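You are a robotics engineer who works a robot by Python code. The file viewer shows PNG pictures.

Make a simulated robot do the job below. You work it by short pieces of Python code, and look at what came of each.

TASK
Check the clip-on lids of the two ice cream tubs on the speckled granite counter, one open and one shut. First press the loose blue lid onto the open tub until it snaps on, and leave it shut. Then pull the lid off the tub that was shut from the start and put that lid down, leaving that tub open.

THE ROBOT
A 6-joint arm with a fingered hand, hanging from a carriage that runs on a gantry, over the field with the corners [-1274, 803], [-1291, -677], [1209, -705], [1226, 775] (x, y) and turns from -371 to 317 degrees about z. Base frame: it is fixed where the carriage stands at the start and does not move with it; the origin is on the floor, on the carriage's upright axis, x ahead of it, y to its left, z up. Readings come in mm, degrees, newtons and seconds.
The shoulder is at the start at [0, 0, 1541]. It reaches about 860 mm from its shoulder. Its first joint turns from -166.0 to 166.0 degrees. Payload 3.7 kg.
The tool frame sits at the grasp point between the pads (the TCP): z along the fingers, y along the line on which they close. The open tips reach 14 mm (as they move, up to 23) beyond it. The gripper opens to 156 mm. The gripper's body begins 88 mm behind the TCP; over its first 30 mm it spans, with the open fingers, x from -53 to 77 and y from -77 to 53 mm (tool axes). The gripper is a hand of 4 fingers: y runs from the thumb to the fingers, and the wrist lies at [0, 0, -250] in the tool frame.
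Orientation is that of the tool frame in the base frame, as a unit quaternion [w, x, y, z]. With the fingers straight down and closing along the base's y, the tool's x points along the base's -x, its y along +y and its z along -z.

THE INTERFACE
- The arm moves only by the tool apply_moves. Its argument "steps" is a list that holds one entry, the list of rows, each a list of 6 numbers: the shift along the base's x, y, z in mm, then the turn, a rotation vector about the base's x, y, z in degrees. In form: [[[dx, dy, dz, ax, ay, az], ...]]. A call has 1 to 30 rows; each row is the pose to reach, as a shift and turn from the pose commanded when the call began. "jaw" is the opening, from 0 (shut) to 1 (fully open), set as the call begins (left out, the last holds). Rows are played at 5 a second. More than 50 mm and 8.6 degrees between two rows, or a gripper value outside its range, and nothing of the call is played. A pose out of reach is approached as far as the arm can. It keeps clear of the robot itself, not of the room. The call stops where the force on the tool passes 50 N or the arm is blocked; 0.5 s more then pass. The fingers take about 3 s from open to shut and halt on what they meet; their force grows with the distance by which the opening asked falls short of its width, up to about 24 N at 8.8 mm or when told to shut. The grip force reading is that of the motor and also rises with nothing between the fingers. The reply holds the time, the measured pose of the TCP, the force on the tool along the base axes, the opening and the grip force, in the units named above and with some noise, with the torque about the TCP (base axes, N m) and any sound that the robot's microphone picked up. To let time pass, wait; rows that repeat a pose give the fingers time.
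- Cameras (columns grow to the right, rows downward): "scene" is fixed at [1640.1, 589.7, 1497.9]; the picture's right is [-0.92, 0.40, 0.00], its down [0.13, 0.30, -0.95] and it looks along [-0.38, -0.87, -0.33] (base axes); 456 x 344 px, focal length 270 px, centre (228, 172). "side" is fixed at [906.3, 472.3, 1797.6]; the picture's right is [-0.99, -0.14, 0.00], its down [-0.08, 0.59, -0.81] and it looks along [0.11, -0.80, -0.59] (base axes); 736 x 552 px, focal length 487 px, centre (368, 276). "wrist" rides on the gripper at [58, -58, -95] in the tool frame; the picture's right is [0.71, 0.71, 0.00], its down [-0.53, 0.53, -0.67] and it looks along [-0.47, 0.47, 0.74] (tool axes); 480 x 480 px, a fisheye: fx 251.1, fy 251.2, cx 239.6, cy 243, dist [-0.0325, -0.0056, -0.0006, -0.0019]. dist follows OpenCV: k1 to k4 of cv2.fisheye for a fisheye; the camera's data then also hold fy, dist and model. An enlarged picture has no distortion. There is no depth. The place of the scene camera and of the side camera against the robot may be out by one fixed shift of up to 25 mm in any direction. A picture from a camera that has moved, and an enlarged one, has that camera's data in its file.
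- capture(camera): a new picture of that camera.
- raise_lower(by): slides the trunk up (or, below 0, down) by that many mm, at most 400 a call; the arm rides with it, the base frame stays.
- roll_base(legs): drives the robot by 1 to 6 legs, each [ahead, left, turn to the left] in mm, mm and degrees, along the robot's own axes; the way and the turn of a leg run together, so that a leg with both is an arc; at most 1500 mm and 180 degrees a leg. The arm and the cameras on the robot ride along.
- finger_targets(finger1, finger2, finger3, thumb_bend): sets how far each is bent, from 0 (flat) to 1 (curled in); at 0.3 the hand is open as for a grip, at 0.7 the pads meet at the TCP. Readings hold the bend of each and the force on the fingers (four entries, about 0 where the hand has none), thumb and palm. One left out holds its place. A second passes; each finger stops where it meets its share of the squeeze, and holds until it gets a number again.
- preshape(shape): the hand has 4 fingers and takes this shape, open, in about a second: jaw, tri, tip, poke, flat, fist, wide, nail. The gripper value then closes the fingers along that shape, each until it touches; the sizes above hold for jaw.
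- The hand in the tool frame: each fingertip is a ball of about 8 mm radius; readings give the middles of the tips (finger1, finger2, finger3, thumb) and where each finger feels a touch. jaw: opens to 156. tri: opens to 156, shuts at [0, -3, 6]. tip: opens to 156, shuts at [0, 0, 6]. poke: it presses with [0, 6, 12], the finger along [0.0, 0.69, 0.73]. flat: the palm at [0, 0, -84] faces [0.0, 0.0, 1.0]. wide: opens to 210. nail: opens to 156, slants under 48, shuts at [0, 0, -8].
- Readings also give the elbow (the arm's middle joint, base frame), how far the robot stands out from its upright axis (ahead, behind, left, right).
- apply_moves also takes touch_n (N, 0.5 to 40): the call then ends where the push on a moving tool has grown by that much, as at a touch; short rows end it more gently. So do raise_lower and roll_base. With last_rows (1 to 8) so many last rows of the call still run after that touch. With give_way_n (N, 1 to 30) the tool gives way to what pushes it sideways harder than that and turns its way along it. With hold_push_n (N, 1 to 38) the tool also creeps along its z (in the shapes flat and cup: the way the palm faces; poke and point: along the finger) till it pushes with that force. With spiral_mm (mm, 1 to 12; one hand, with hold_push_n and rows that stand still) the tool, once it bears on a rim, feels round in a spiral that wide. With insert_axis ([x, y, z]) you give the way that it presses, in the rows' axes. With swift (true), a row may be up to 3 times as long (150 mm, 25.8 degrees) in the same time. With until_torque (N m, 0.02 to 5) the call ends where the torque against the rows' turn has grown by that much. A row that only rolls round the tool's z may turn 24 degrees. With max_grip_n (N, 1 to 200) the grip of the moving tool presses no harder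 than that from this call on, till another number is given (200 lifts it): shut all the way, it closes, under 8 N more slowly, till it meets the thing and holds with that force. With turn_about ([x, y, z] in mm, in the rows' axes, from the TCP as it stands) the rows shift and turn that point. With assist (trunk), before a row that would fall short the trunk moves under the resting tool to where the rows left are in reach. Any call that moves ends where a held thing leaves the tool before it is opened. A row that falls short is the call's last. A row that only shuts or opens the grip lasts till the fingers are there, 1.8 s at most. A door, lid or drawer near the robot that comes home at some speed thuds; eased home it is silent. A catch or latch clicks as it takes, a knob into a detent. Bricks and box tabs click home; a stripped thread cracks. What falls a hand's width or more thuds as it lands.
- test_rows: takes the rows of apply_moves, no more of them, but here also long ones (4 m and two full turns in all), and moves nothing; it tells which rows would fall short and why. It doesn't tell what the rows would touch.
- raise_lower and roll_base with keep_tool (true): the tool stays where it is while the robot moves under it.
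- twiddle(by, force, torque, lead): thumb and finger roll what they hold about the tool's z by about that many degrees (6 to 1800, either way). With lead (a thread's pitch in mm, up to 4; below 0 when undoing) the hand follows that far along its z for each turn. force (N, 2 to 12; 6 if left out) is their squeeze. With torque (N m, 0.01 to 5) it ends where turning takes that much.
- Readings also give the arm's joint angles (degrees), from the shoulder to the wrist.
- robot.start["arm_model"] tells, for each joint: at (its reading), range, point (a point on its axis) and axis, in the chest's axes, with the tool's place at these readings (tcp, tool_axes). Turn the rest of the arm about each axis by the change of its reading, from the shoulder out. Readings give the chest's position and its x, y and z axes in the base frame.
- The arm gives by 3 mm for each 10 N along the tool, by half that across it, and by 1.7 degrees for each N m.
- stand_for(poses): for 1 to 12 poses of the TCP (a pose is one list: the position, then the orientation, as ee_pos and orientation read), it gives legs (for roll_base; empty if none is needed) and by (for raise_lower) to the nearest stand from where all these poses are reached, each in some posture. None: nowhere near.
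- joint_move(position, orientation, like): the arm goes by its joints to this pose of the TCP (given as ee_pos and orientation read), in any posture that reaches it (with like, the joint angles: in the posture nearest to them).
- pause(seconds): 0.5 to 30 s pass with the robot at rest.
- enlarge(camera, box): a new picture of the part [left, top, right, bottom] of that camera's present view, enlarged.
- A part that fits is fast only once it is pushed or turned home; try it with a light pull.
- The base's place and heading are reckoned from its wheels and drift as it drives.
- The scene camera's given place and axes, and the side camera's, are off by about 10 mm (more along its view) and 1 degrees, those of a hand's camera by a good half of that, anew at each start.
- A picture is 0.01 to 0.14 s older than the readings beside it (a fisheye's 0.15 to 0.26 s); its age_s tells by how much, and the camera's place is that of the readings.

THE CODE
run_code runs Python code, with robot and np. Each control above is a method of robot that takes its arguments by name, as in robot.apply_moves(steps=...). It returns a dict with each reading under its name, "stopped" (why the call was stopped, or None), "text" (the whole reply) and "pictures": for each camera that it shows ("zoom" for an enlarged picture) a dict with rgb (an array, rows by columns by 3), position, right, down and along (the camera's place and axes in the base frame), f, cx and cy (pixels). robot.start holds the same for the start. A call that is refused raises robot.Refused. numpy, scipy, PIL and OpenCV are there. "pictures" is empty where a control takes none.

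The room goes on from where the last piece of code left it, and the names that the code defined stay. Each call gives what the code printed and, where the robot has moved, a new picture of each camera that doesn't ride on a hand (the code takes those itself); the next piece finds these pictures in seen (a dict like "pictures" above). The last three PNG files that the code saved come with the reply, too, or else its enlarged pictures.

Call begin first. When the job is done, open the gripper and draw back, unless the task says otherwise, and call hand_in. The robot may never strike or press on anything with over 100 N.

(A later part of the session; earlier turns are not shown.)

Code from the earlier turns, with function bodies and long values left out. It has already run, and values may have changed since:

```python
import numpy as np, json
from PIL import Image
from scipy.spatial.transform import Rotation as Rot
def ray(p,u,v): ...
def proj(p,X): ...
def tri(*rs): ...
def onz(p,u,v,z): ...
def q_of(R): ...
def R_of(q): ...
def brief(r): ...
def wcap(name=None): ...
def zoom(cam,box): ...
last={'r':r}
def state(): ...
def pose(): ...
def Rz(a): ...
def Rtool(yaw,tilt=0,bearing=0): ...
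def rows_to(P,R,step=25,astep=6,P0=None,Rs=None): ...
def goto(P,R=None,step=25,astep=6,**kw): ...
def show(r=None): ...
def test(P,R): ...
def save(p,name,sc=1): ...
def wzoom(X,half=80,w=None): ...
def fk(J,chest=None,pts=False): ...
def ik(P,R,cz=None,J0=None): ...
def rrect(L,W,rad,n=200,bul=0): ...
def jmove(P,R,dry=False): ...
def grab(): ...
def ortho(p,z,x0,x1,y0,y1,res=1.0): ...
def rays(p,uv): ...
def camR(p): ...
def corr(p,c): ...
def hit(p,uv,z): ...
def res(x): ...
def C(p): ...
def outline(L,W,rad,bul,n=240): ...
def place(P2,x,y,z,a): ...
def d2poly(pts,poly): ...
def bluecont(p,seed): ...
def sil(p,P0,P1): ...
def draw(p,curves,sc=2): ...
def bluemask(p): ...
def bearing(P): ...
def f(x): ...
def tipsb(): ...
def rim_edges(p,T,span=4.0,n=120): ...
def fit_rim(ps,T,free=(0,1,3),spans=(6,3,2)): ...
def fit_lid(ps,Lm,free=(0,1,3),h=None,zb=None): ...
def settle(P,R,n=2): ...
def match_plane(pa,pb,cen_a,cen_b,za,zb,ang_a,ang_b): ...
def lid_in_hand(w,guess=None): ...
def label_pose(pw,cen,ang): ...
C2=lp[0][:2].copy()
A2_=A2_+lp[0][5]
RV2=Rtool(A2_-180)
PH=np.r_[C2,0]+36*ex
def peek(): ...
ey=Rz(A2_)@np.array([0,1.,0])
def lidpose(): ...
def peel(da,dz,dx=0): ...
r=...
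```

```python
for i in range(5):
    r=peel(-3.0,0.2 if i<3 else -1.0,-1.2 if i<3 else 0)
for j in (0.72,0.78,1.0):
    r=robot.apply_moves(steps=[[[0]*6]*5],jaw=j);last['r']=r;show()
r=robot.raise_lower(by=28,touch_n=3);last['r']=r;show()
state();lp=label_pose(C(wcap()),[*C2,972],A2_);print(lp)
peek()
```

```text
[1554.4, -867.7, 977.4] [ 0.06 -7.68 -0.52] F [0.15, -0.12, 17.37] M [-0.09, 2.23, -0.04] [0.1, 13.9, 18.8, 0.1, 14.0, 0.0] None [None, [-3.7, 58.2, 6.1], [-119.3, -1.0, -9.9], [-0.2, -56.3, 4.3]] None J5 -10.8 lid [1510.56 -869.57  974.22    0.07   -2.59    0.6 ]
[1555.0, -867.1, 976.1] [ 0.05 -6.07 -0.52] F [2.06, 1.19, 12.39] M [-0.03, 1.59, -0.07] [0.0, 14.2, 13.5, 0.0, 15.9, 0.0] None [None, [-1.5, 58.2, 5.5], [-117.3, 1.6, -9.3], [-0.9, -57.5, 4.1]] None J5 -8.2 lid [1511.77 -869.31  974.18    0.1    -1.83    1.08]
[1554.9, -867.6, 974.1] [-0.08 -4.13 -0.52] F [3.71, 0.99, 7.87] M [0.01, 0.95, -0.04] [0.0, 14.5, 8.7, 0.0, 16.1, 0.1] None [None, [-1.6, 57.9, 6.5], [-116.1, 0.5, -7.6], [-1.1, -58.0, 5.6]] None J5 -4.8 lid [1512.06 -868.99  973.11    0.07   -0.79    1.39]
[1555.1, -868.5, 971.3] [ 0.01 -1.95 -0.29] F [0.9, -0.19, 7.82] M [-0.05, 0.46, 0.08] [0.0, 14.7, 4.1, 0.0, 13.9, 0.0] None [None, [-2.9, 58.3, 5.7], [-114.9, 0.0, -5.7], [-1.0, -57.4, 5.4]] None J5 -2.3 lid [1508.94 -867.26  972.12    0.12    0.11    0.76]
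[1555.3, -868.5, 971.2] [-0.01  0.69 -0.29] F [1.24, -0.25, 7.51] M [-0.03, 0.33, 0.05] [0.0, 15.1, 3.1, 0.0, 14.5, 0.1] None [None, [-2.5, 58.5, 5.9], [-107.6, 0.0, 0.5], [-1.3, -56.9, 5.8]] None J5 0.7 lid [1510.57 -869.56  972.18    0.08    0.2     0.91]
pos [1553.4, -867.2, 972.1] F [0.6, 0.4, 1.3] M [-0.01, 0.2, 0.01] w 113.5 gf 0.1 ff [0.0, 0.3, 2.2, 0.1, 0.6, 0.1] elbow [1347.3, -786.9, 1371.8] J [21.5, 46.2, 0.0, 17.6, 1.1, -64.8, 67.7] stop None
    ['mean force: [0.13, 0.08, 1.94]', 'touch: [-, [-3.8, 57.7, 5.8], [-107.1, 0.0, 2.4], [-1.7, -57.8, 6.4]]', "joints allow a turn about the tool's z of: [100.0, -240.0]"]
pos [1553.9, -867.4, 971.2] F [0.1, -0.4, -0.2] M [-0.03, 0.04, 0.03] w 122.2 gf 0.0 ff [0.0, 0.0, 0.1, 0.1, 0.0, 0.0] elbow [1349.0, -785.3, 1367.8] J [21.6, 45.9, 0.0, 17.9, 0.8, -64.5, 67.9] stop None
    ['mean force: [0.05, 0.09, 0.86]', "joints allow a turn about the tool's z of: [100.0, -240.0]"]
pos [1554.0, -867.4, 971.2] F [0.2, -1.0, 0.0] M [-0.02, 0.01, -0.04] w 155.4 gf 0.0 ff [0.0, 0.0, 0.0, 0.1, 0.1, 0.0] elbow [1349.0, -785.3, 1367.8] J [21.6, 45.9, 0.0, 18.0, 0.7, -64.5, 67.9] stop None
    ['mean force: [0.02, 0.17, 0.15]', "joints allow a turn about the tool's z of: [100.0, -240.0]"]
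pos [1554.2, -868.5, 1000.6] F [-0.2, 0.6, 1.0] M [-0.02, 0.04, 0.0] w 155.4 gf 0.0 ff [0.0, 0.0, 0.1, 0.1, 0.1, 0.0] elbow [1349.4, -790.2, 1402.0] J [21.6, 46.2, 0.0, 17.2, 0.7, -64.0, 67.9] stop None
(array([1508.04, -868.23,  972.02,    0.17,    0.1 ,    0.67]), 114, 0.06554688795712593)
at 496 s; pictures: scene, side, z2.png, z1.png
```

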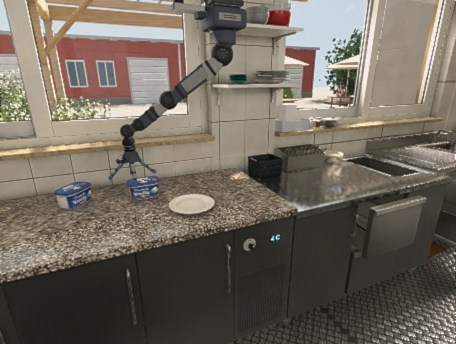

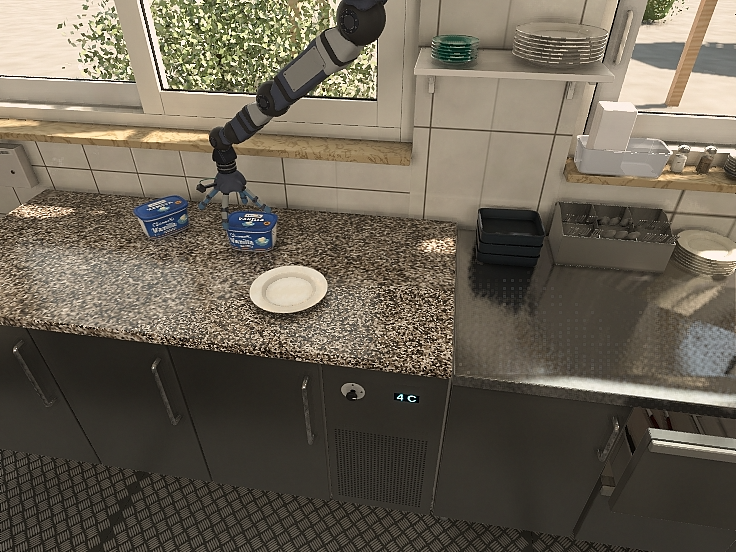

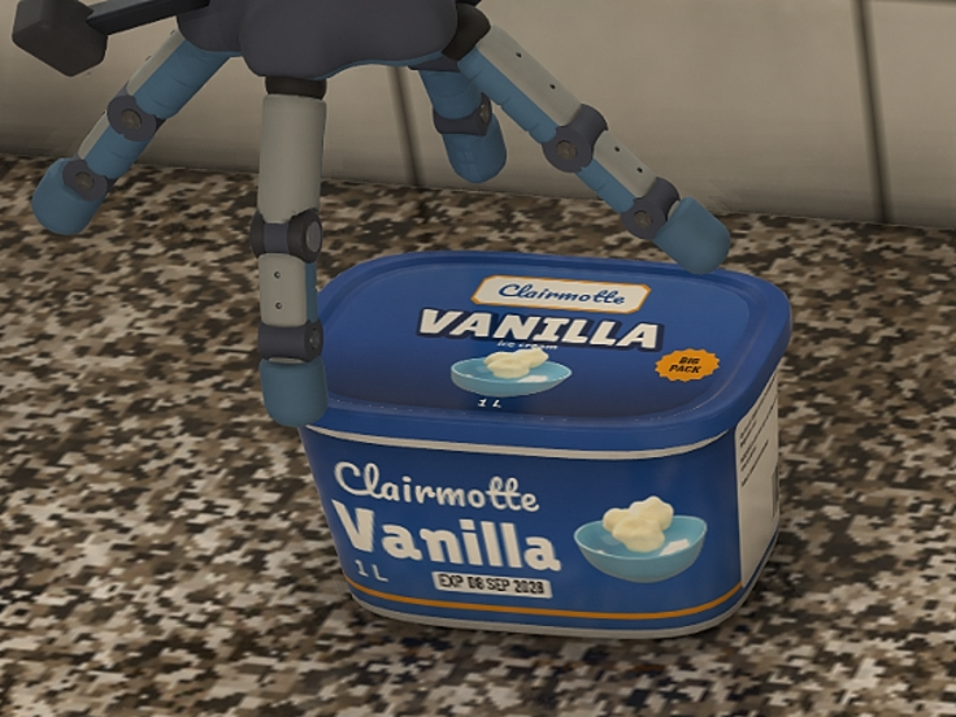

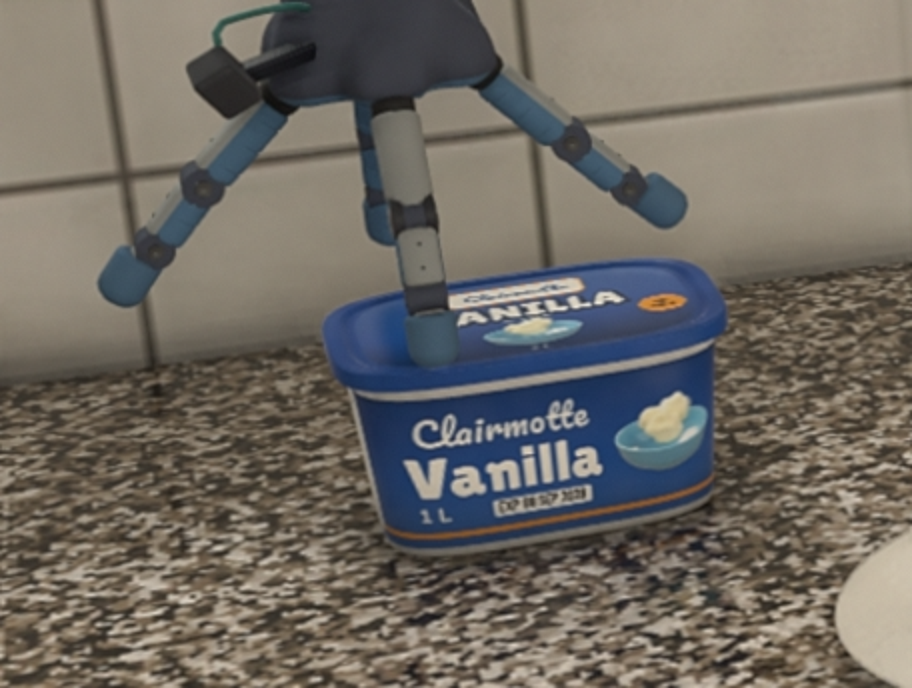

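```python
C2=lp[0][:2].copy();A2_=A2_+lp[0][5];RV2=Rtool(A2_-180)
r=goto([1560,-872,1065],RV2,step=10);show()
c=np.array(r['chest position'])
r=robot.roll_base(legs=[[780-c[0],4,0]]);last['r']=r;show();print(r['chest position'])
RX=Rtool(A2_-180,55,A2_)
for cz in (1280,1330,1380): print(cz,ik(np.array([1450,-869,905.]),RX,cz))
jmove(np.array([1430,-869,905+1608-1330.]),RX)
```

```text
pos [1561.1, -872.2, 1065.8] F [0.6, 0.3, -0.6] M [0.0, -0.03, -0.03] w 155.4 gf 0.0 ff [0.1, 0.1, 0.1, 0.1, 0.0, 0.0] elbow [1316.4, -776.6, 1357.8] J [22.2, 36.9, 0.0, 51.6, -1.2, -88.5, 68.1] stop None
    ["joints allow a turn about the tool's z of: [110.0, -250.0]"]
pos [1240.7, -872.8, 1066.4] F [0.2, 0.1, 0.7] M [0.0, 0.03, 0.01] w 155.4 gf 0.1 ff [0.0, 0.1, 0.0, 0.1, 0.0, 0.0] elbow [992.4, -777.7, 1361.1] J [22.2, 37.0, 0.0, 51.4, -1.2, -88.4, 68.2] stop None
[778.3, -692.4, 1609.2]
1280 (array([ 26.44,  39.32,   0.  ,  60.49, -31.09, -43.6 ,  96.18]), 0.0, array([ 996.68, -797.26, 1039.76]))
1330 (array([ 25.79,  39.46,   0.  ,  49.09, -26.09, -33.7 ,  89.22]), 0.0, array([ 998.35, -795.03, 1090.32]))
1380 (array([ 25.27,  45.01,   0.  ,  26.38, -22.19, -17.99,  81.55]), 0.0, array([1019.34, -802.17, 1164.94]))
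J [ 27.15  34.97   0.    57.37 -28.69 -37.07  91.38] err 0.0 elbow [ 978.4  -791.57 1351.27] tips box [1127.44 -978.27 1056.41] [1487.4  -782.48 1283.31]
pos [1430.5, -868.7, 1183.1] F [0.0, -0.7, 0.2] M [0.01, 0.02, 0.04] w 155.4 gf 0.1 ff [0.1, 0.0, 0.1, 0.0, 0.0, 0.1] elbow [977.5, -791.5, 1350.6] J [27.1, 35.1, 0.0, 57.2, -28.7, -37.1, 91.2] stop None
at 502 s; pictures: scene, side
```

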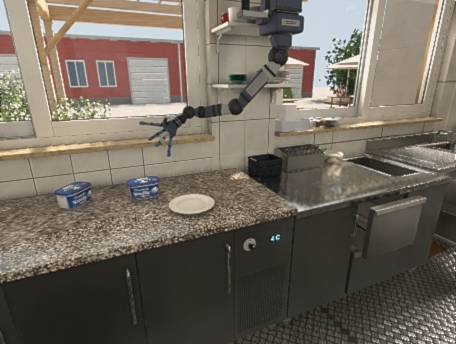

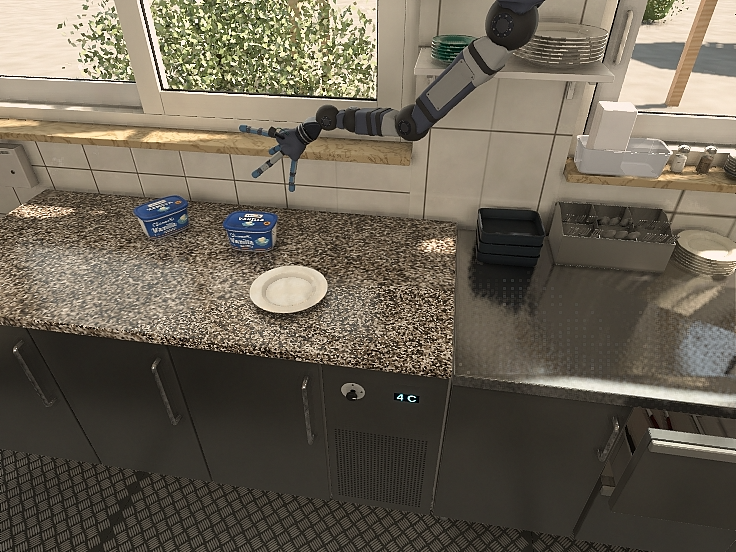

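```python
ims=[];zs=[]
p,R=pose()
for bnd in (0.8,0.9,1.0):
    for k in range(2): r=robot.finger_targets(finger1=0.0,finger3=bnd,finger2=0.3,thumb_bend=0.3)
    r=robot.pause(seconds=0.8);last['r']=r
    print(bnd,r['bend'],r['fingertips'])
    z=zoom('scene',[133,105,209,162]);zs.append((z,r));ims.append(z['rgb'])
Image.fromarray(np.hstack(ims)).resize((456*4,int(344*4/3)),Image.BICUBIC).save('z1.png')
save(zs[-1][0],'z2.png',2.5)
wcap('w.png');print(proj(z,tipsb())*2.5)
```

```text
0.8 [0.0, 0.3, 0.59, 0.31] [[116.0, -0.9, -13.3], [-0.1, 85.8, 5.6], [-22.5, 0.3, 14.5], [0.8, -86.4, 6.5]]
0.9 [0.0, 0.3, 0.83, 0.3] [[116.0, -0.9, -13.3], [-0.1, 85.8, 5.6], [13.9, -0.2, -12.3], [-0.3, -88.7, 5.6]]
1.0 [0.0, 0.3, 1.0, 0.3] [[116.0, -0.9, -13.3], [-0.1, 85.8, 5.6], [20.0, 0.2, -45.8], [-0.2, -89.2, 5.6]]
[[124.56 269.48]
 [259.6  511.93]
 [378.98 422.9 ]
 [354.7  611.04]]
at 512 s; pictures: scene, side, z1.png, z2.png, w.png
```

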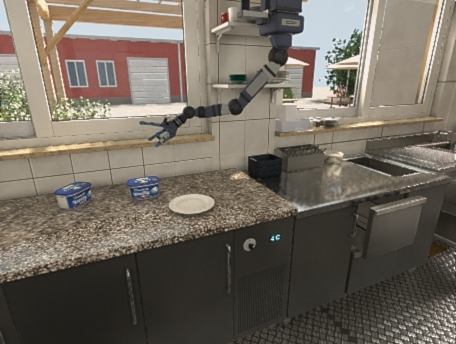

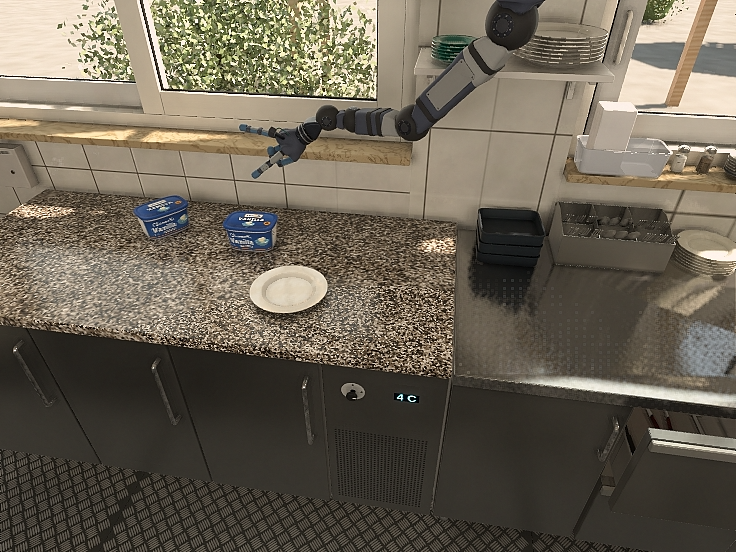

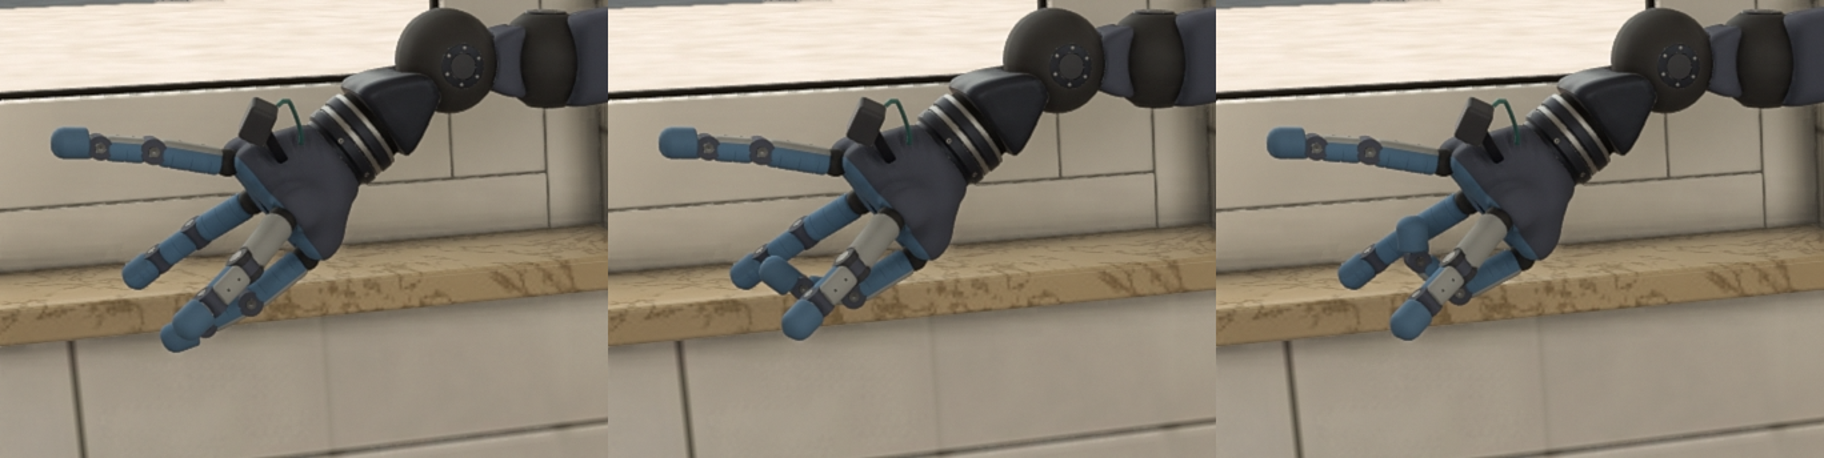

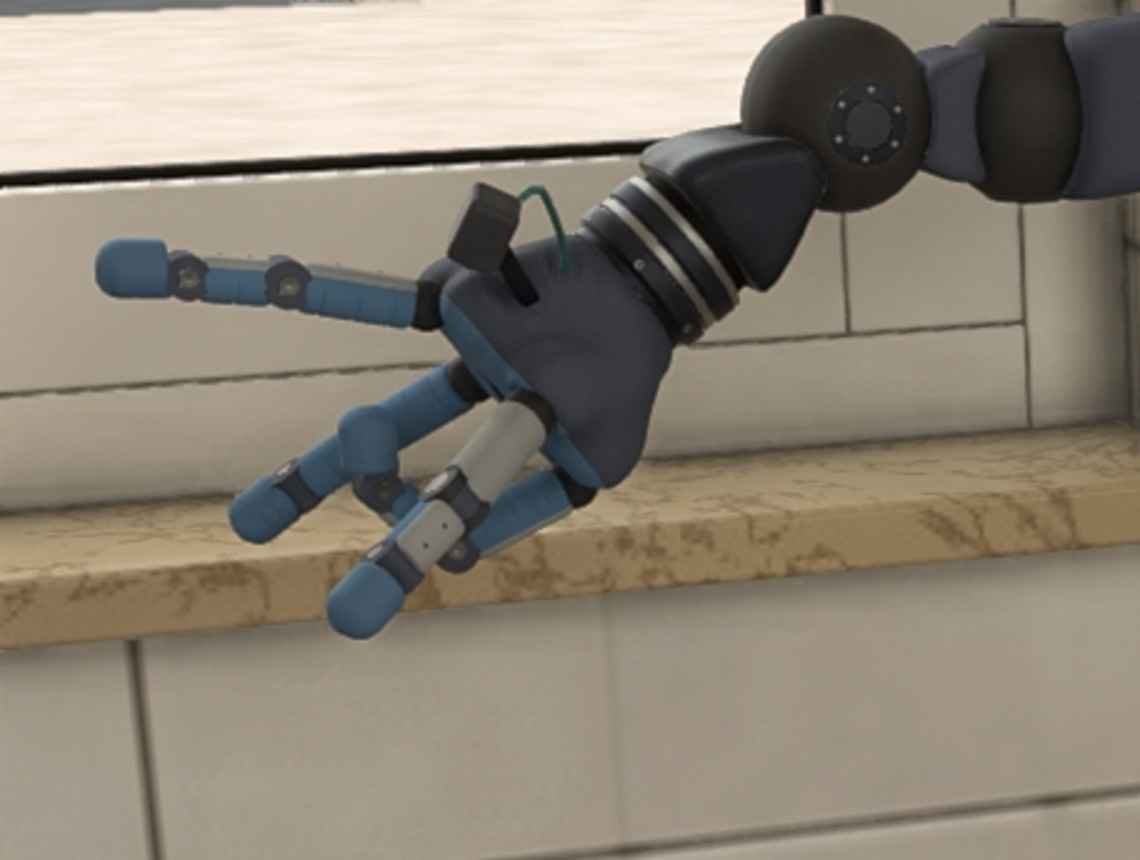

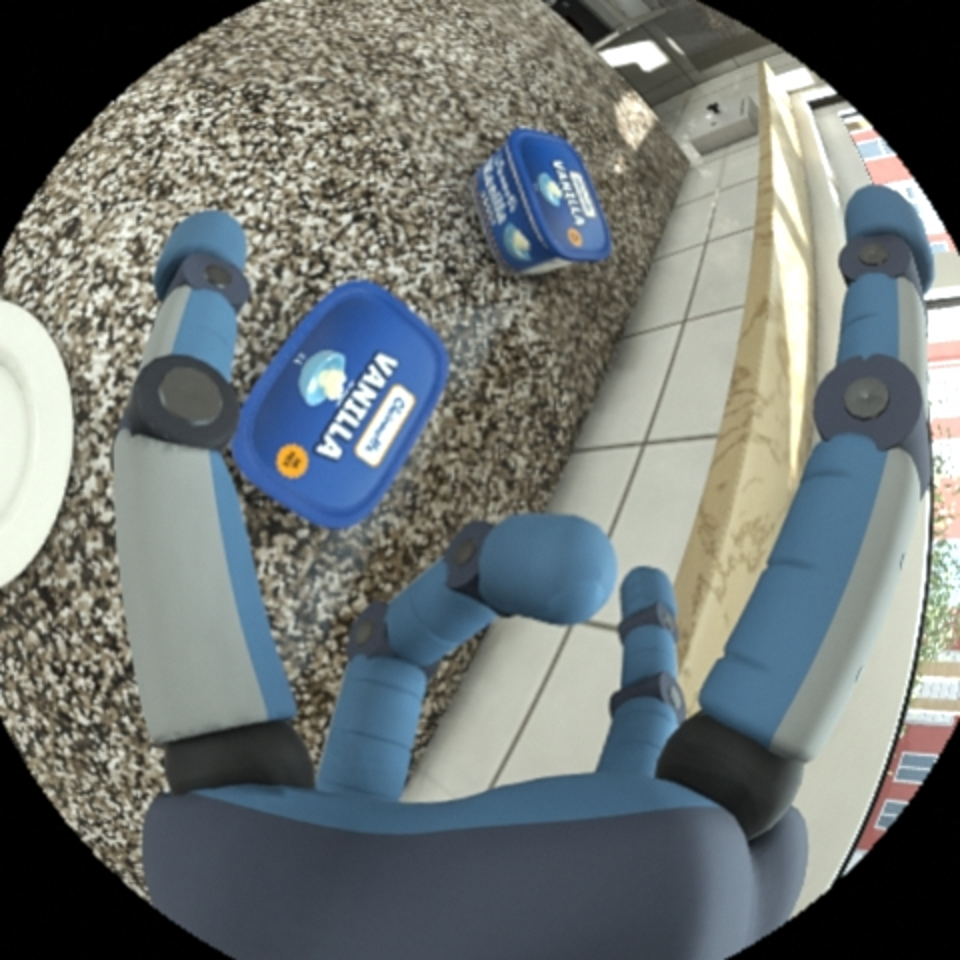

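```python
ex=Rz(A2_)@np.array([1.,0,0]);ey=Rz(A2_)@np.array([0,1.,0])
RX=Rtool(A2_-180,70,A2_)
def tubxyz(x,y,z): return np.r_[C2,0]+x*ex+y*ey+[0,0,z]
def intub(P): 
    P=np.atleast_2d(P);return np.c_[(P-np.r_[C2,0])@ex,(P-np.r_[C2,0])@ey,P[:,2]]
print(ik(tubxyz(-58,0,918),RX,1330),ik(tubxyz(-110,0,918),RX,1330))
cz=last['r']['chest position'][2]
r=goto(tubxyz(-110,0,918+cz-1330),RX,step=10,astep=3);show()
r=robot.finger_targets(finger3=0.96);r=robot.pause(seconds=1.5);last['r']=r;print(r['bend'],r['fingertips'])
r=robot.raise_lower(by=-200);last['r']=r;show()
print(intub(tipsb()))
save(zoom('scene',[115,135,215,210]),'z1.png',2)
```

```text
(array([ 27.48,  34.72,   0.  ,  48.01, -27.19, -13.57,  86.48]), 0.0, array([ 975.6 , -793.29, 1071.08])) (array([ 31.56,  24.16,   0.  ,  66.75, -32.48, -20.78,  90.53]), 0.0, array([ 923.98, -780.99, 1034.75]))
pos [1397.4, -870.9, 1197.8] F [-0.3, -0.2, 1.0] M [0.0, -0.06, 0.01] w 133.2 gf 0.1 ff [0.0, 0.0, 0.0, 0.1, 0.1, 0.1] elbow [921.5, -783.1, 1314.3] J [31.8, 24.0, 0.0, 67.1, -32.8, -21.0, 90.6] stop None
    ["joints allow a turn about the tool's z of: [80.0, -260.0]"]
[0.0, 0.3, 0.96, 0.3] [[116.0, -0.9, -13.3], [-0.1, 85.8, 5.6], [21.3, 0.0, -38.7], [-0.2, -89.2, 5.6]]
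pos [1396.4, -871.5, 999.5] F [-0.1, 0.8, 0.5] M [0.02, 0.01, 0.01] w 133.2 gf 0.0 ff [0.0, 0.0, 0.1, 0.0, 0.1, 0.0] elbow [923.3, -782.3, 1112.8] J [31.8, 23.9, 0.0, 67.4, -32.8, -21.2, 90.7] stop None
[[ -84.42    0.72 1113.03]
 [-106.51  -86.1   997.58]
 [-140.74   -0.24 1032.77]
 [-106.44   88.9   997.29]]
at 519 s; pictures: scene, side, z1.png
```

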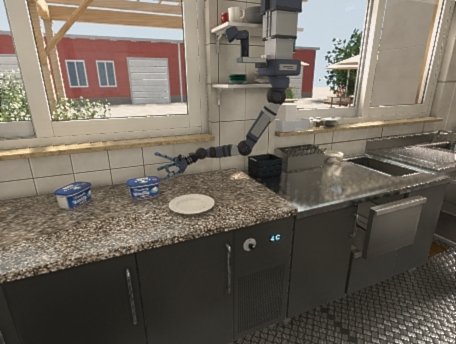

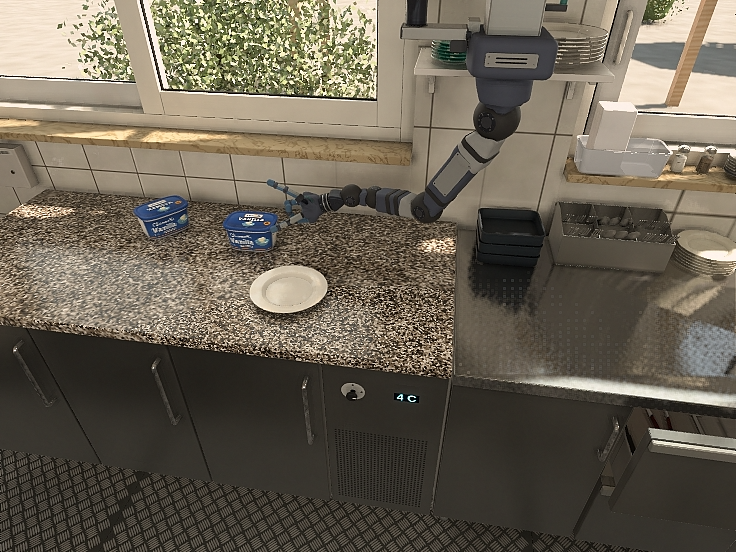

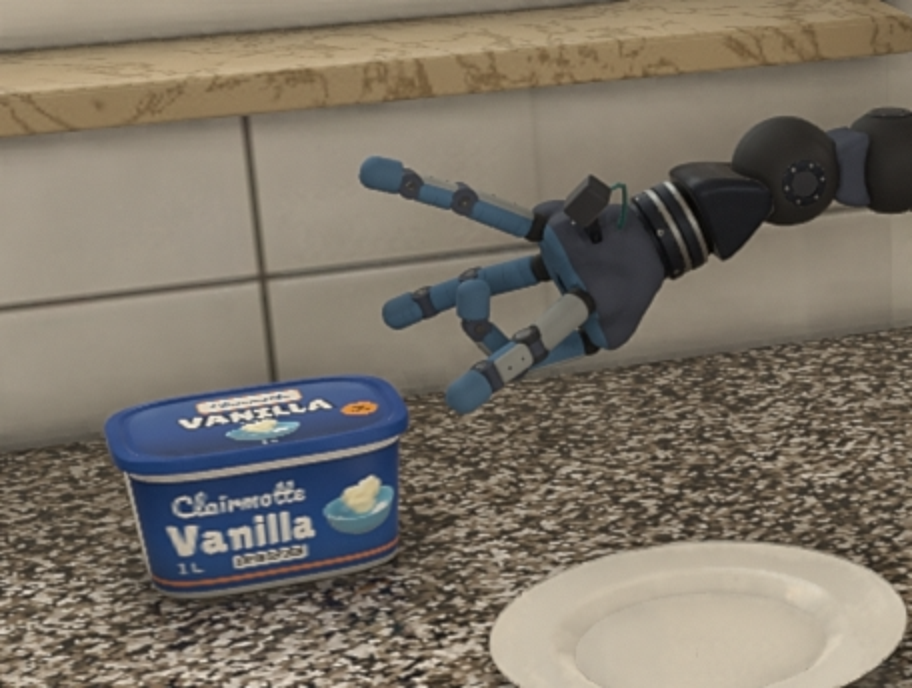

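```python
sd=seen['side'];sc=seen['scene']
print('tray front-left bottom',onz(sd,476,261,880),'front-right',onz(sd,538,267,880))
print('plate',onz(sd,289,266,895),onz(sd,250,290,895),onz(sd,327,287,895))
r=goto(tubxyz(-85,0,999),RX,step=5);show()
r=robot.raise_lower(by=-55,touch_n=2);last['r']=r;show()
r=goto(tubxyz(-85,0,916.5),RX,step=2,touch_n=2);show();print(intub(tipsb()))
state();lp=label_pose(C(wcap('w.png')),[*C2,972],A2_);print(lp)
peek()
```

```text
tray front-left bottom [ 738.89 -895.7   880.  ] front-right [ 540.04 -889.18  880.  ]
plate [1337.98 -760.    895.  ] [1420.31 -621.74  895.  ] [1194.03 -668.81  895.  ]
pos [1424.2, -868.9, 997.6] F [-0.1, -0.2, 0.8] M [0.02, 0.0, 0.0] w 133.2 gf 0.1 ff [0.0, 0.0, 0.0, 0.0, 0.0, 0.0] elbow [947.3, -785.8, 1127.5] J [29.4, 28.9, 0.0, 58.4, -29.7, -17.8, 88.5] stop None
    ["joints allow a turn about the tool's z of: [80.0, -260.0]"]
pos [1423.7, -870.2, 942.1] F [0.6, 0.8, 0.4] M [-0.01, 0.01, 0.0] w 133.2 gf 0.0 ff [0.1, 0.0, 0.1, 0.0, 0.0, 0.1] elbow [944.6, -789.2, 1071.5] J [29.5, 28.9, 0.0, 58.2, -29.9, -17.3, 88.8] stop None
pos [1422.2, -870.6, 914.8] F [-0.1, -0.4, -0.5] M [-0.01, -0.05, -0.05] w 133.2 gf 0.1 ff [0.1, 0.0, 0.0, 0.0, 0.1, 0.0] elbow [954.7, -788.9, 1079.5] J [29.3, 30.3, 0.0, 49.8, -28.7, -11.4, 84.8] stop None
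    ["joints allow a turn about the tool's z of: [80.0, -250.0]"]
[[ -58.61    1.11 1028.33]
 [ -80.56  -85.88  912.98]
 [-114.93   -0.03  948.07]
 [ -80.78   89.12  912.49]]
(array([1505.24, -868.28,  972.72,   -0.51,    0.07,   -0.09]), 113, 0.29041085417968304)
at 528 s; pictures: scene, side, w.png, z2.png, z1.png
```

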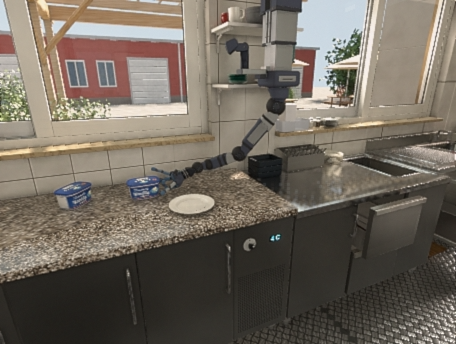

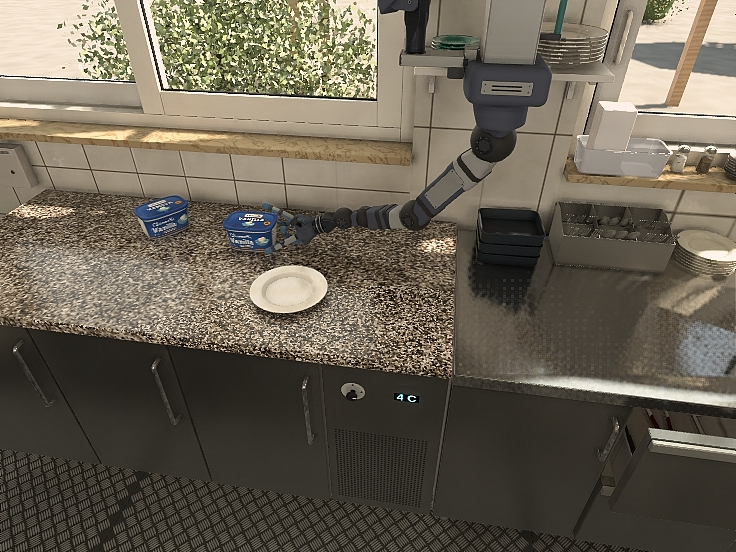

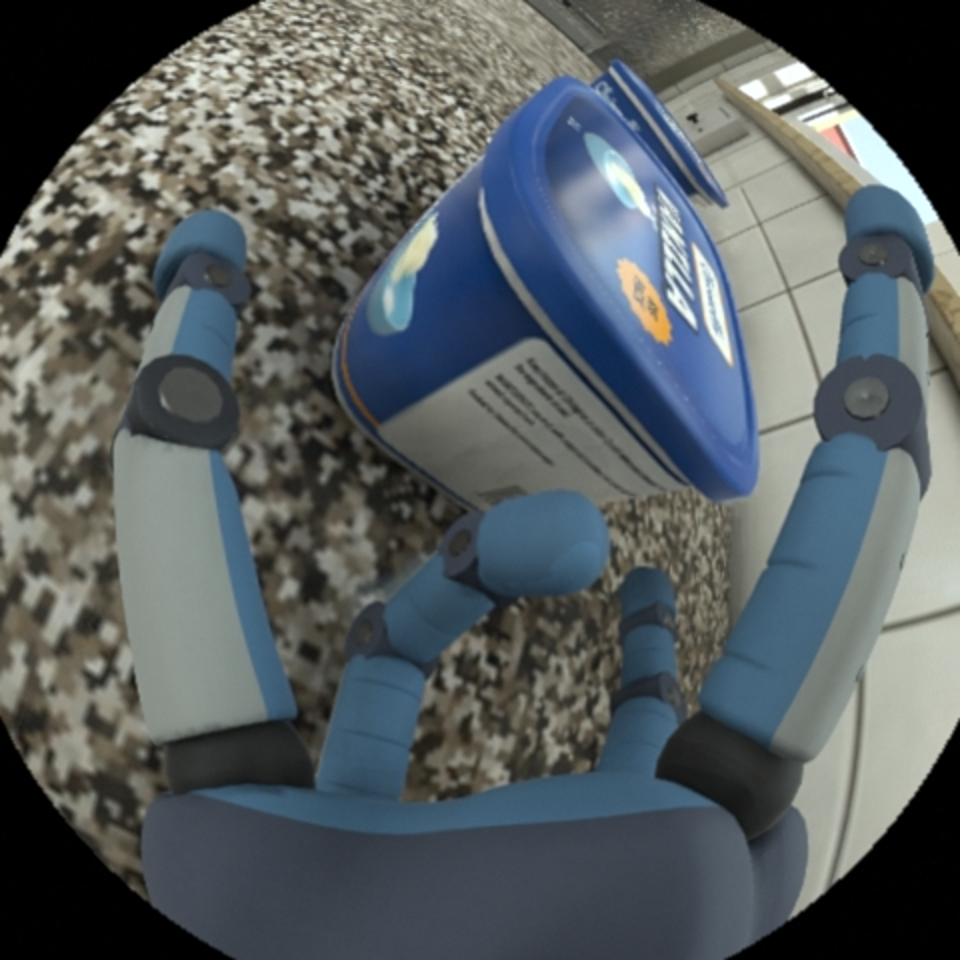

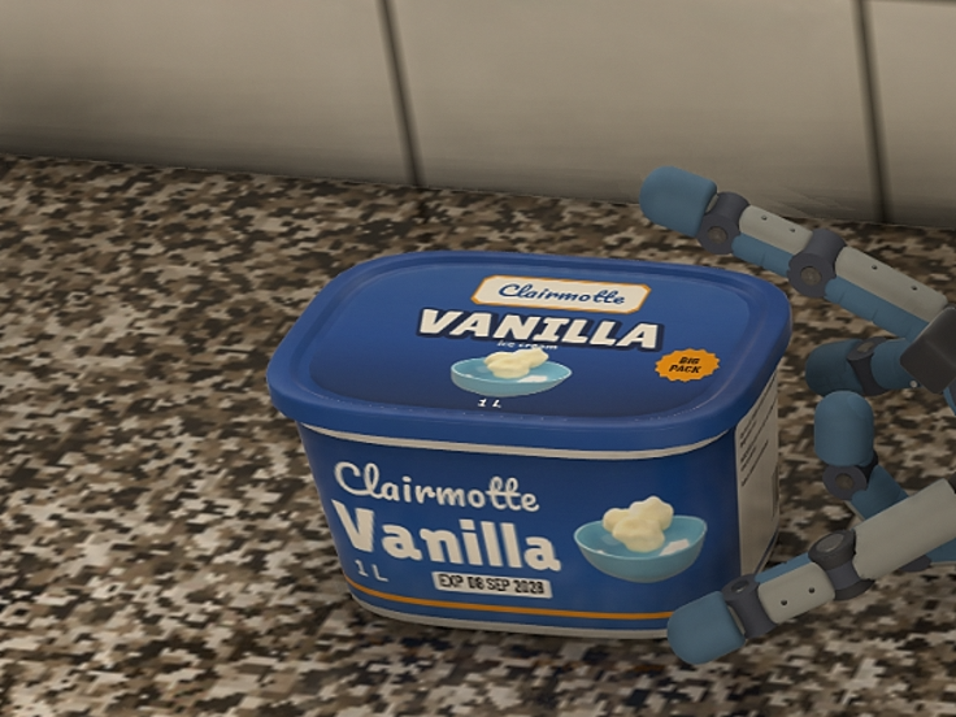

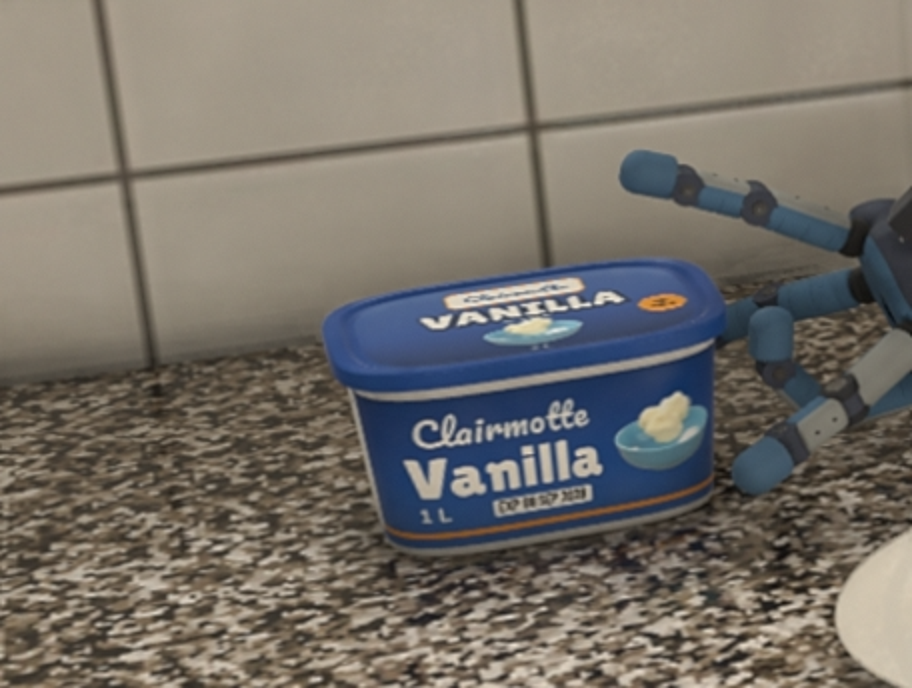

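```python
def rel(x=0,y=0,z=0,n=1,pitch=0,hold=2,**kw):
    v=x*ex+y*ey+np.array([0,0,z]);w_=ey*pitch
    rows=[[float(a) for a in np.r_[v,w_]*k/n] for k in range(1,n+1)];rows+=[rows[-1]]*hold
    r=robot.apply_moves(steps=[rows],**kw);last['r']=r;return r
def touches():
    p,R=pose();return [None if t is None else intub(p+R@np.array(t))[0].round(1).tolist() for t in (last['r'].get('touch') or [])]
def rep():
    r=last['r'];print('tcp',intub(pose()[0])[0],'F',r.get('mean force',r['contact_force']),'M',r['moment'],'ff',r['finger forces'],'touch',touches(),'HEARD',r.get('heard'),r['stopped'])
rel(x=14,y=-0.5,n=7,max_grip_n=200);rep()
rel(x=20,n=25,hold=0,touch_n=1.2);rep()
state();rep();print(intub(tipsb()))
w=wcap('w.png');peek()
```

```text
tcp [-69.9   -1.21 915.2 ] F [0.07, 0.02, -0.19] M [-0.04, 0.02, -0.02] ff [0.1, 0.1, 0.1, 0.0, 0.0, 0.0] touch [] HEARD None None
tcp [-61.37  -0.23 916.5 ] F [-1.3, 0.4, -0.2] M [0.01, 0.01, 0.01] ff [0.1, 0.1, 0.6, 0.1, 0.0, 0.0] touch [None, None, [-79.9, -0.2, 927.4], None] HEARD None stopped in row 15: the force on the tool changed by as much as was asked; the commanded pose now lies on the row's line, as far along as the tool got
tcp [-61.46   0.07 916.3 ] F [-1.03, -0.3, -0.07] M [-0.01, -0.01, -0.02] ff [0.0, 0.1, 0.7, 0.0, 0.0, 0.1] touch [None, None, [-80.1, 0.2, 927.3], None] HEARD None None
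[[ -33.22    0.11 1029.58]
 [ -56.25  -85.74  914.62]
 [ -90.84   -0.    948.1 ]
 [ -56.55   87.36  913.64]]
at 534 s; pictures: scene, side, w.png, z2.png, z1.png
```

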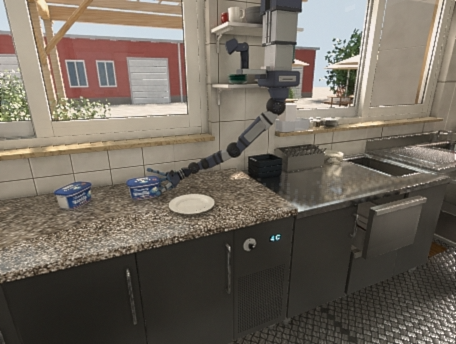

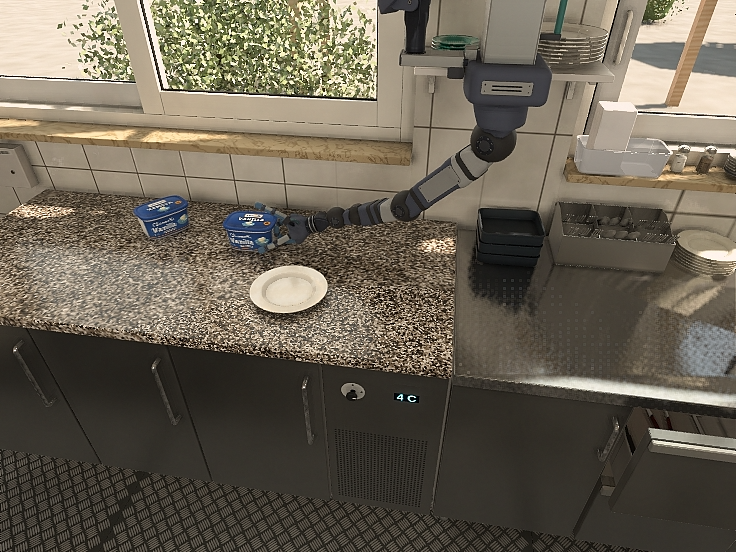

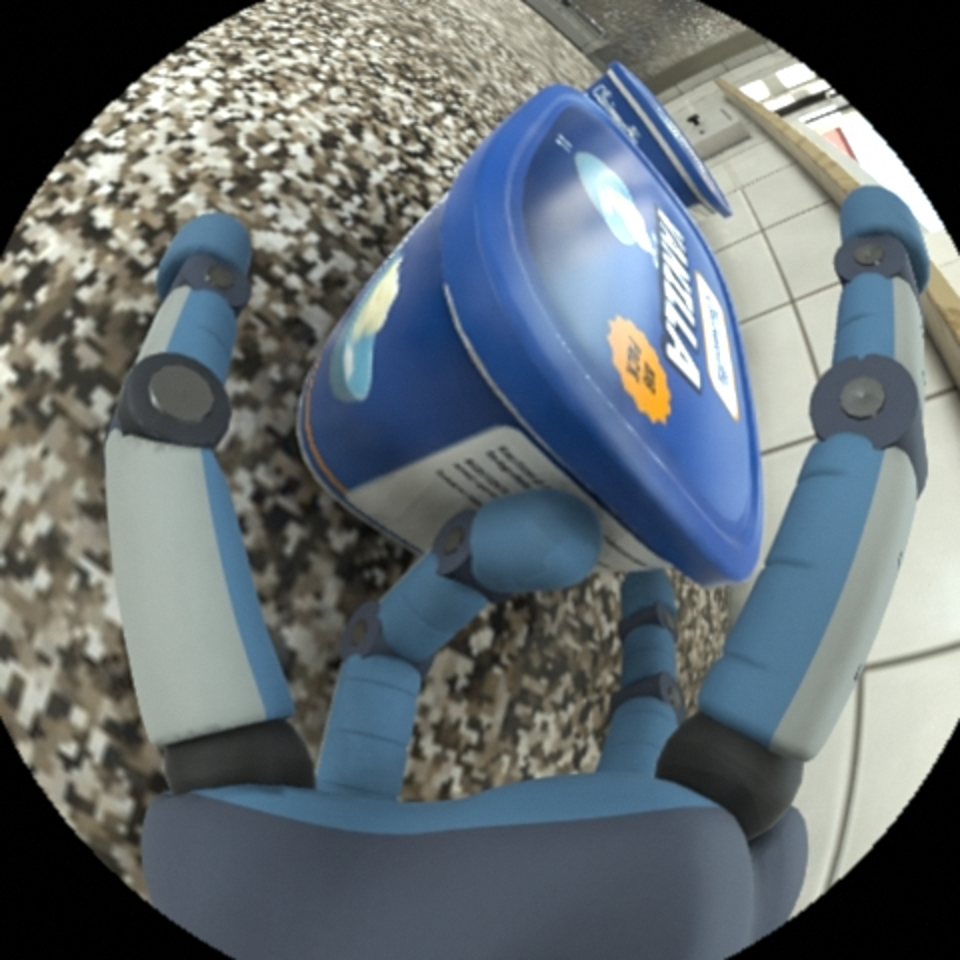

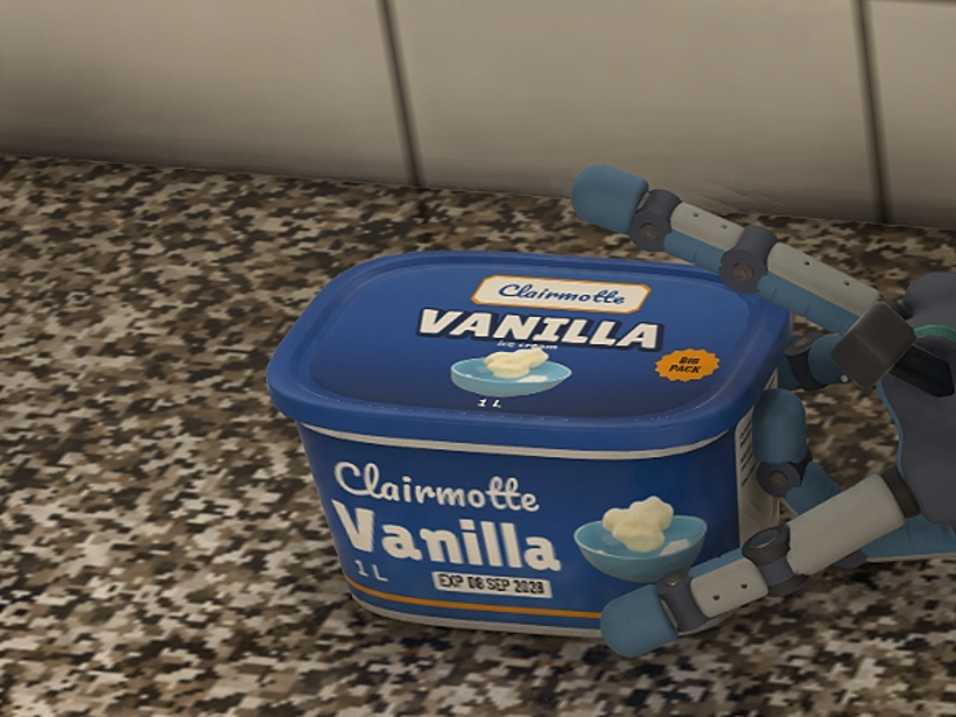

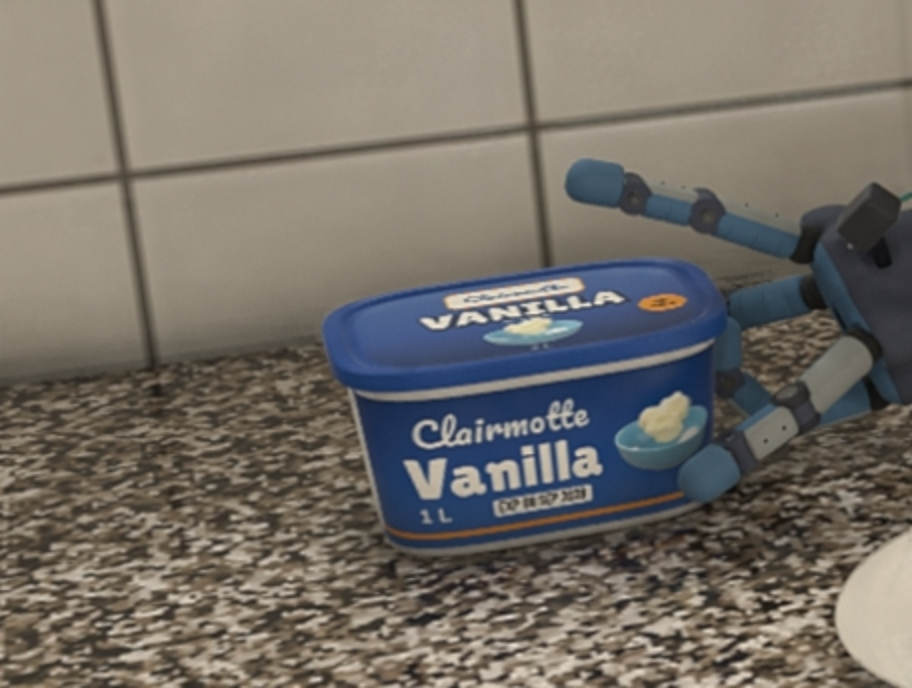

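```python
rel(x=-0.3,z=1,n=1);rep()
rel(z=12,n=24,hold=0,touch_n=1.2);rep()
r=robot.pause(seconds=1);last['r']=r;rep();print(intub(tipsb()))
save(zoom('wrist',[190,190,350,350]),'w.png',2)
```

```text
tcp [-60.79  -1.05 917.9 ] F [-0.17, 0.22, 0.3] M [-0.02, 0.0, -0.02] ff [0.1, 0.0, 0.0, 0.0, 0.0, 0.0] touch [] HEARD None None
tcp [-62.34   0.99 923.  ] F [-0.8, -0.7, 0.3] M [0.02, 0.04, -0.03] ff [0.0, 0.0, 0.0, 0.0, 0.0, 0.1] touch [] HEARD None stopped in row 13: the force on the tool changed by as much as was asked; the commanded pose now lies on the row's line, as far along as the tool got
tcp [-62.44   1.   922.9 ] F [-0.01, -0.25, 0.25] M [-0.03, -0.02, 0.02] ff [0.0, 0.0, 0.0, 0.1, 0.0, 0.0] touch [] HEARD None None
[[ -34.2     0.88 1036.18]
 [ -57.12  -84.8   921.08]
 [ -93.03    0.54  955.46]
 [ -57.63   88.29  920.38]]
at 539 s; pictures: scene, side, w.png
```

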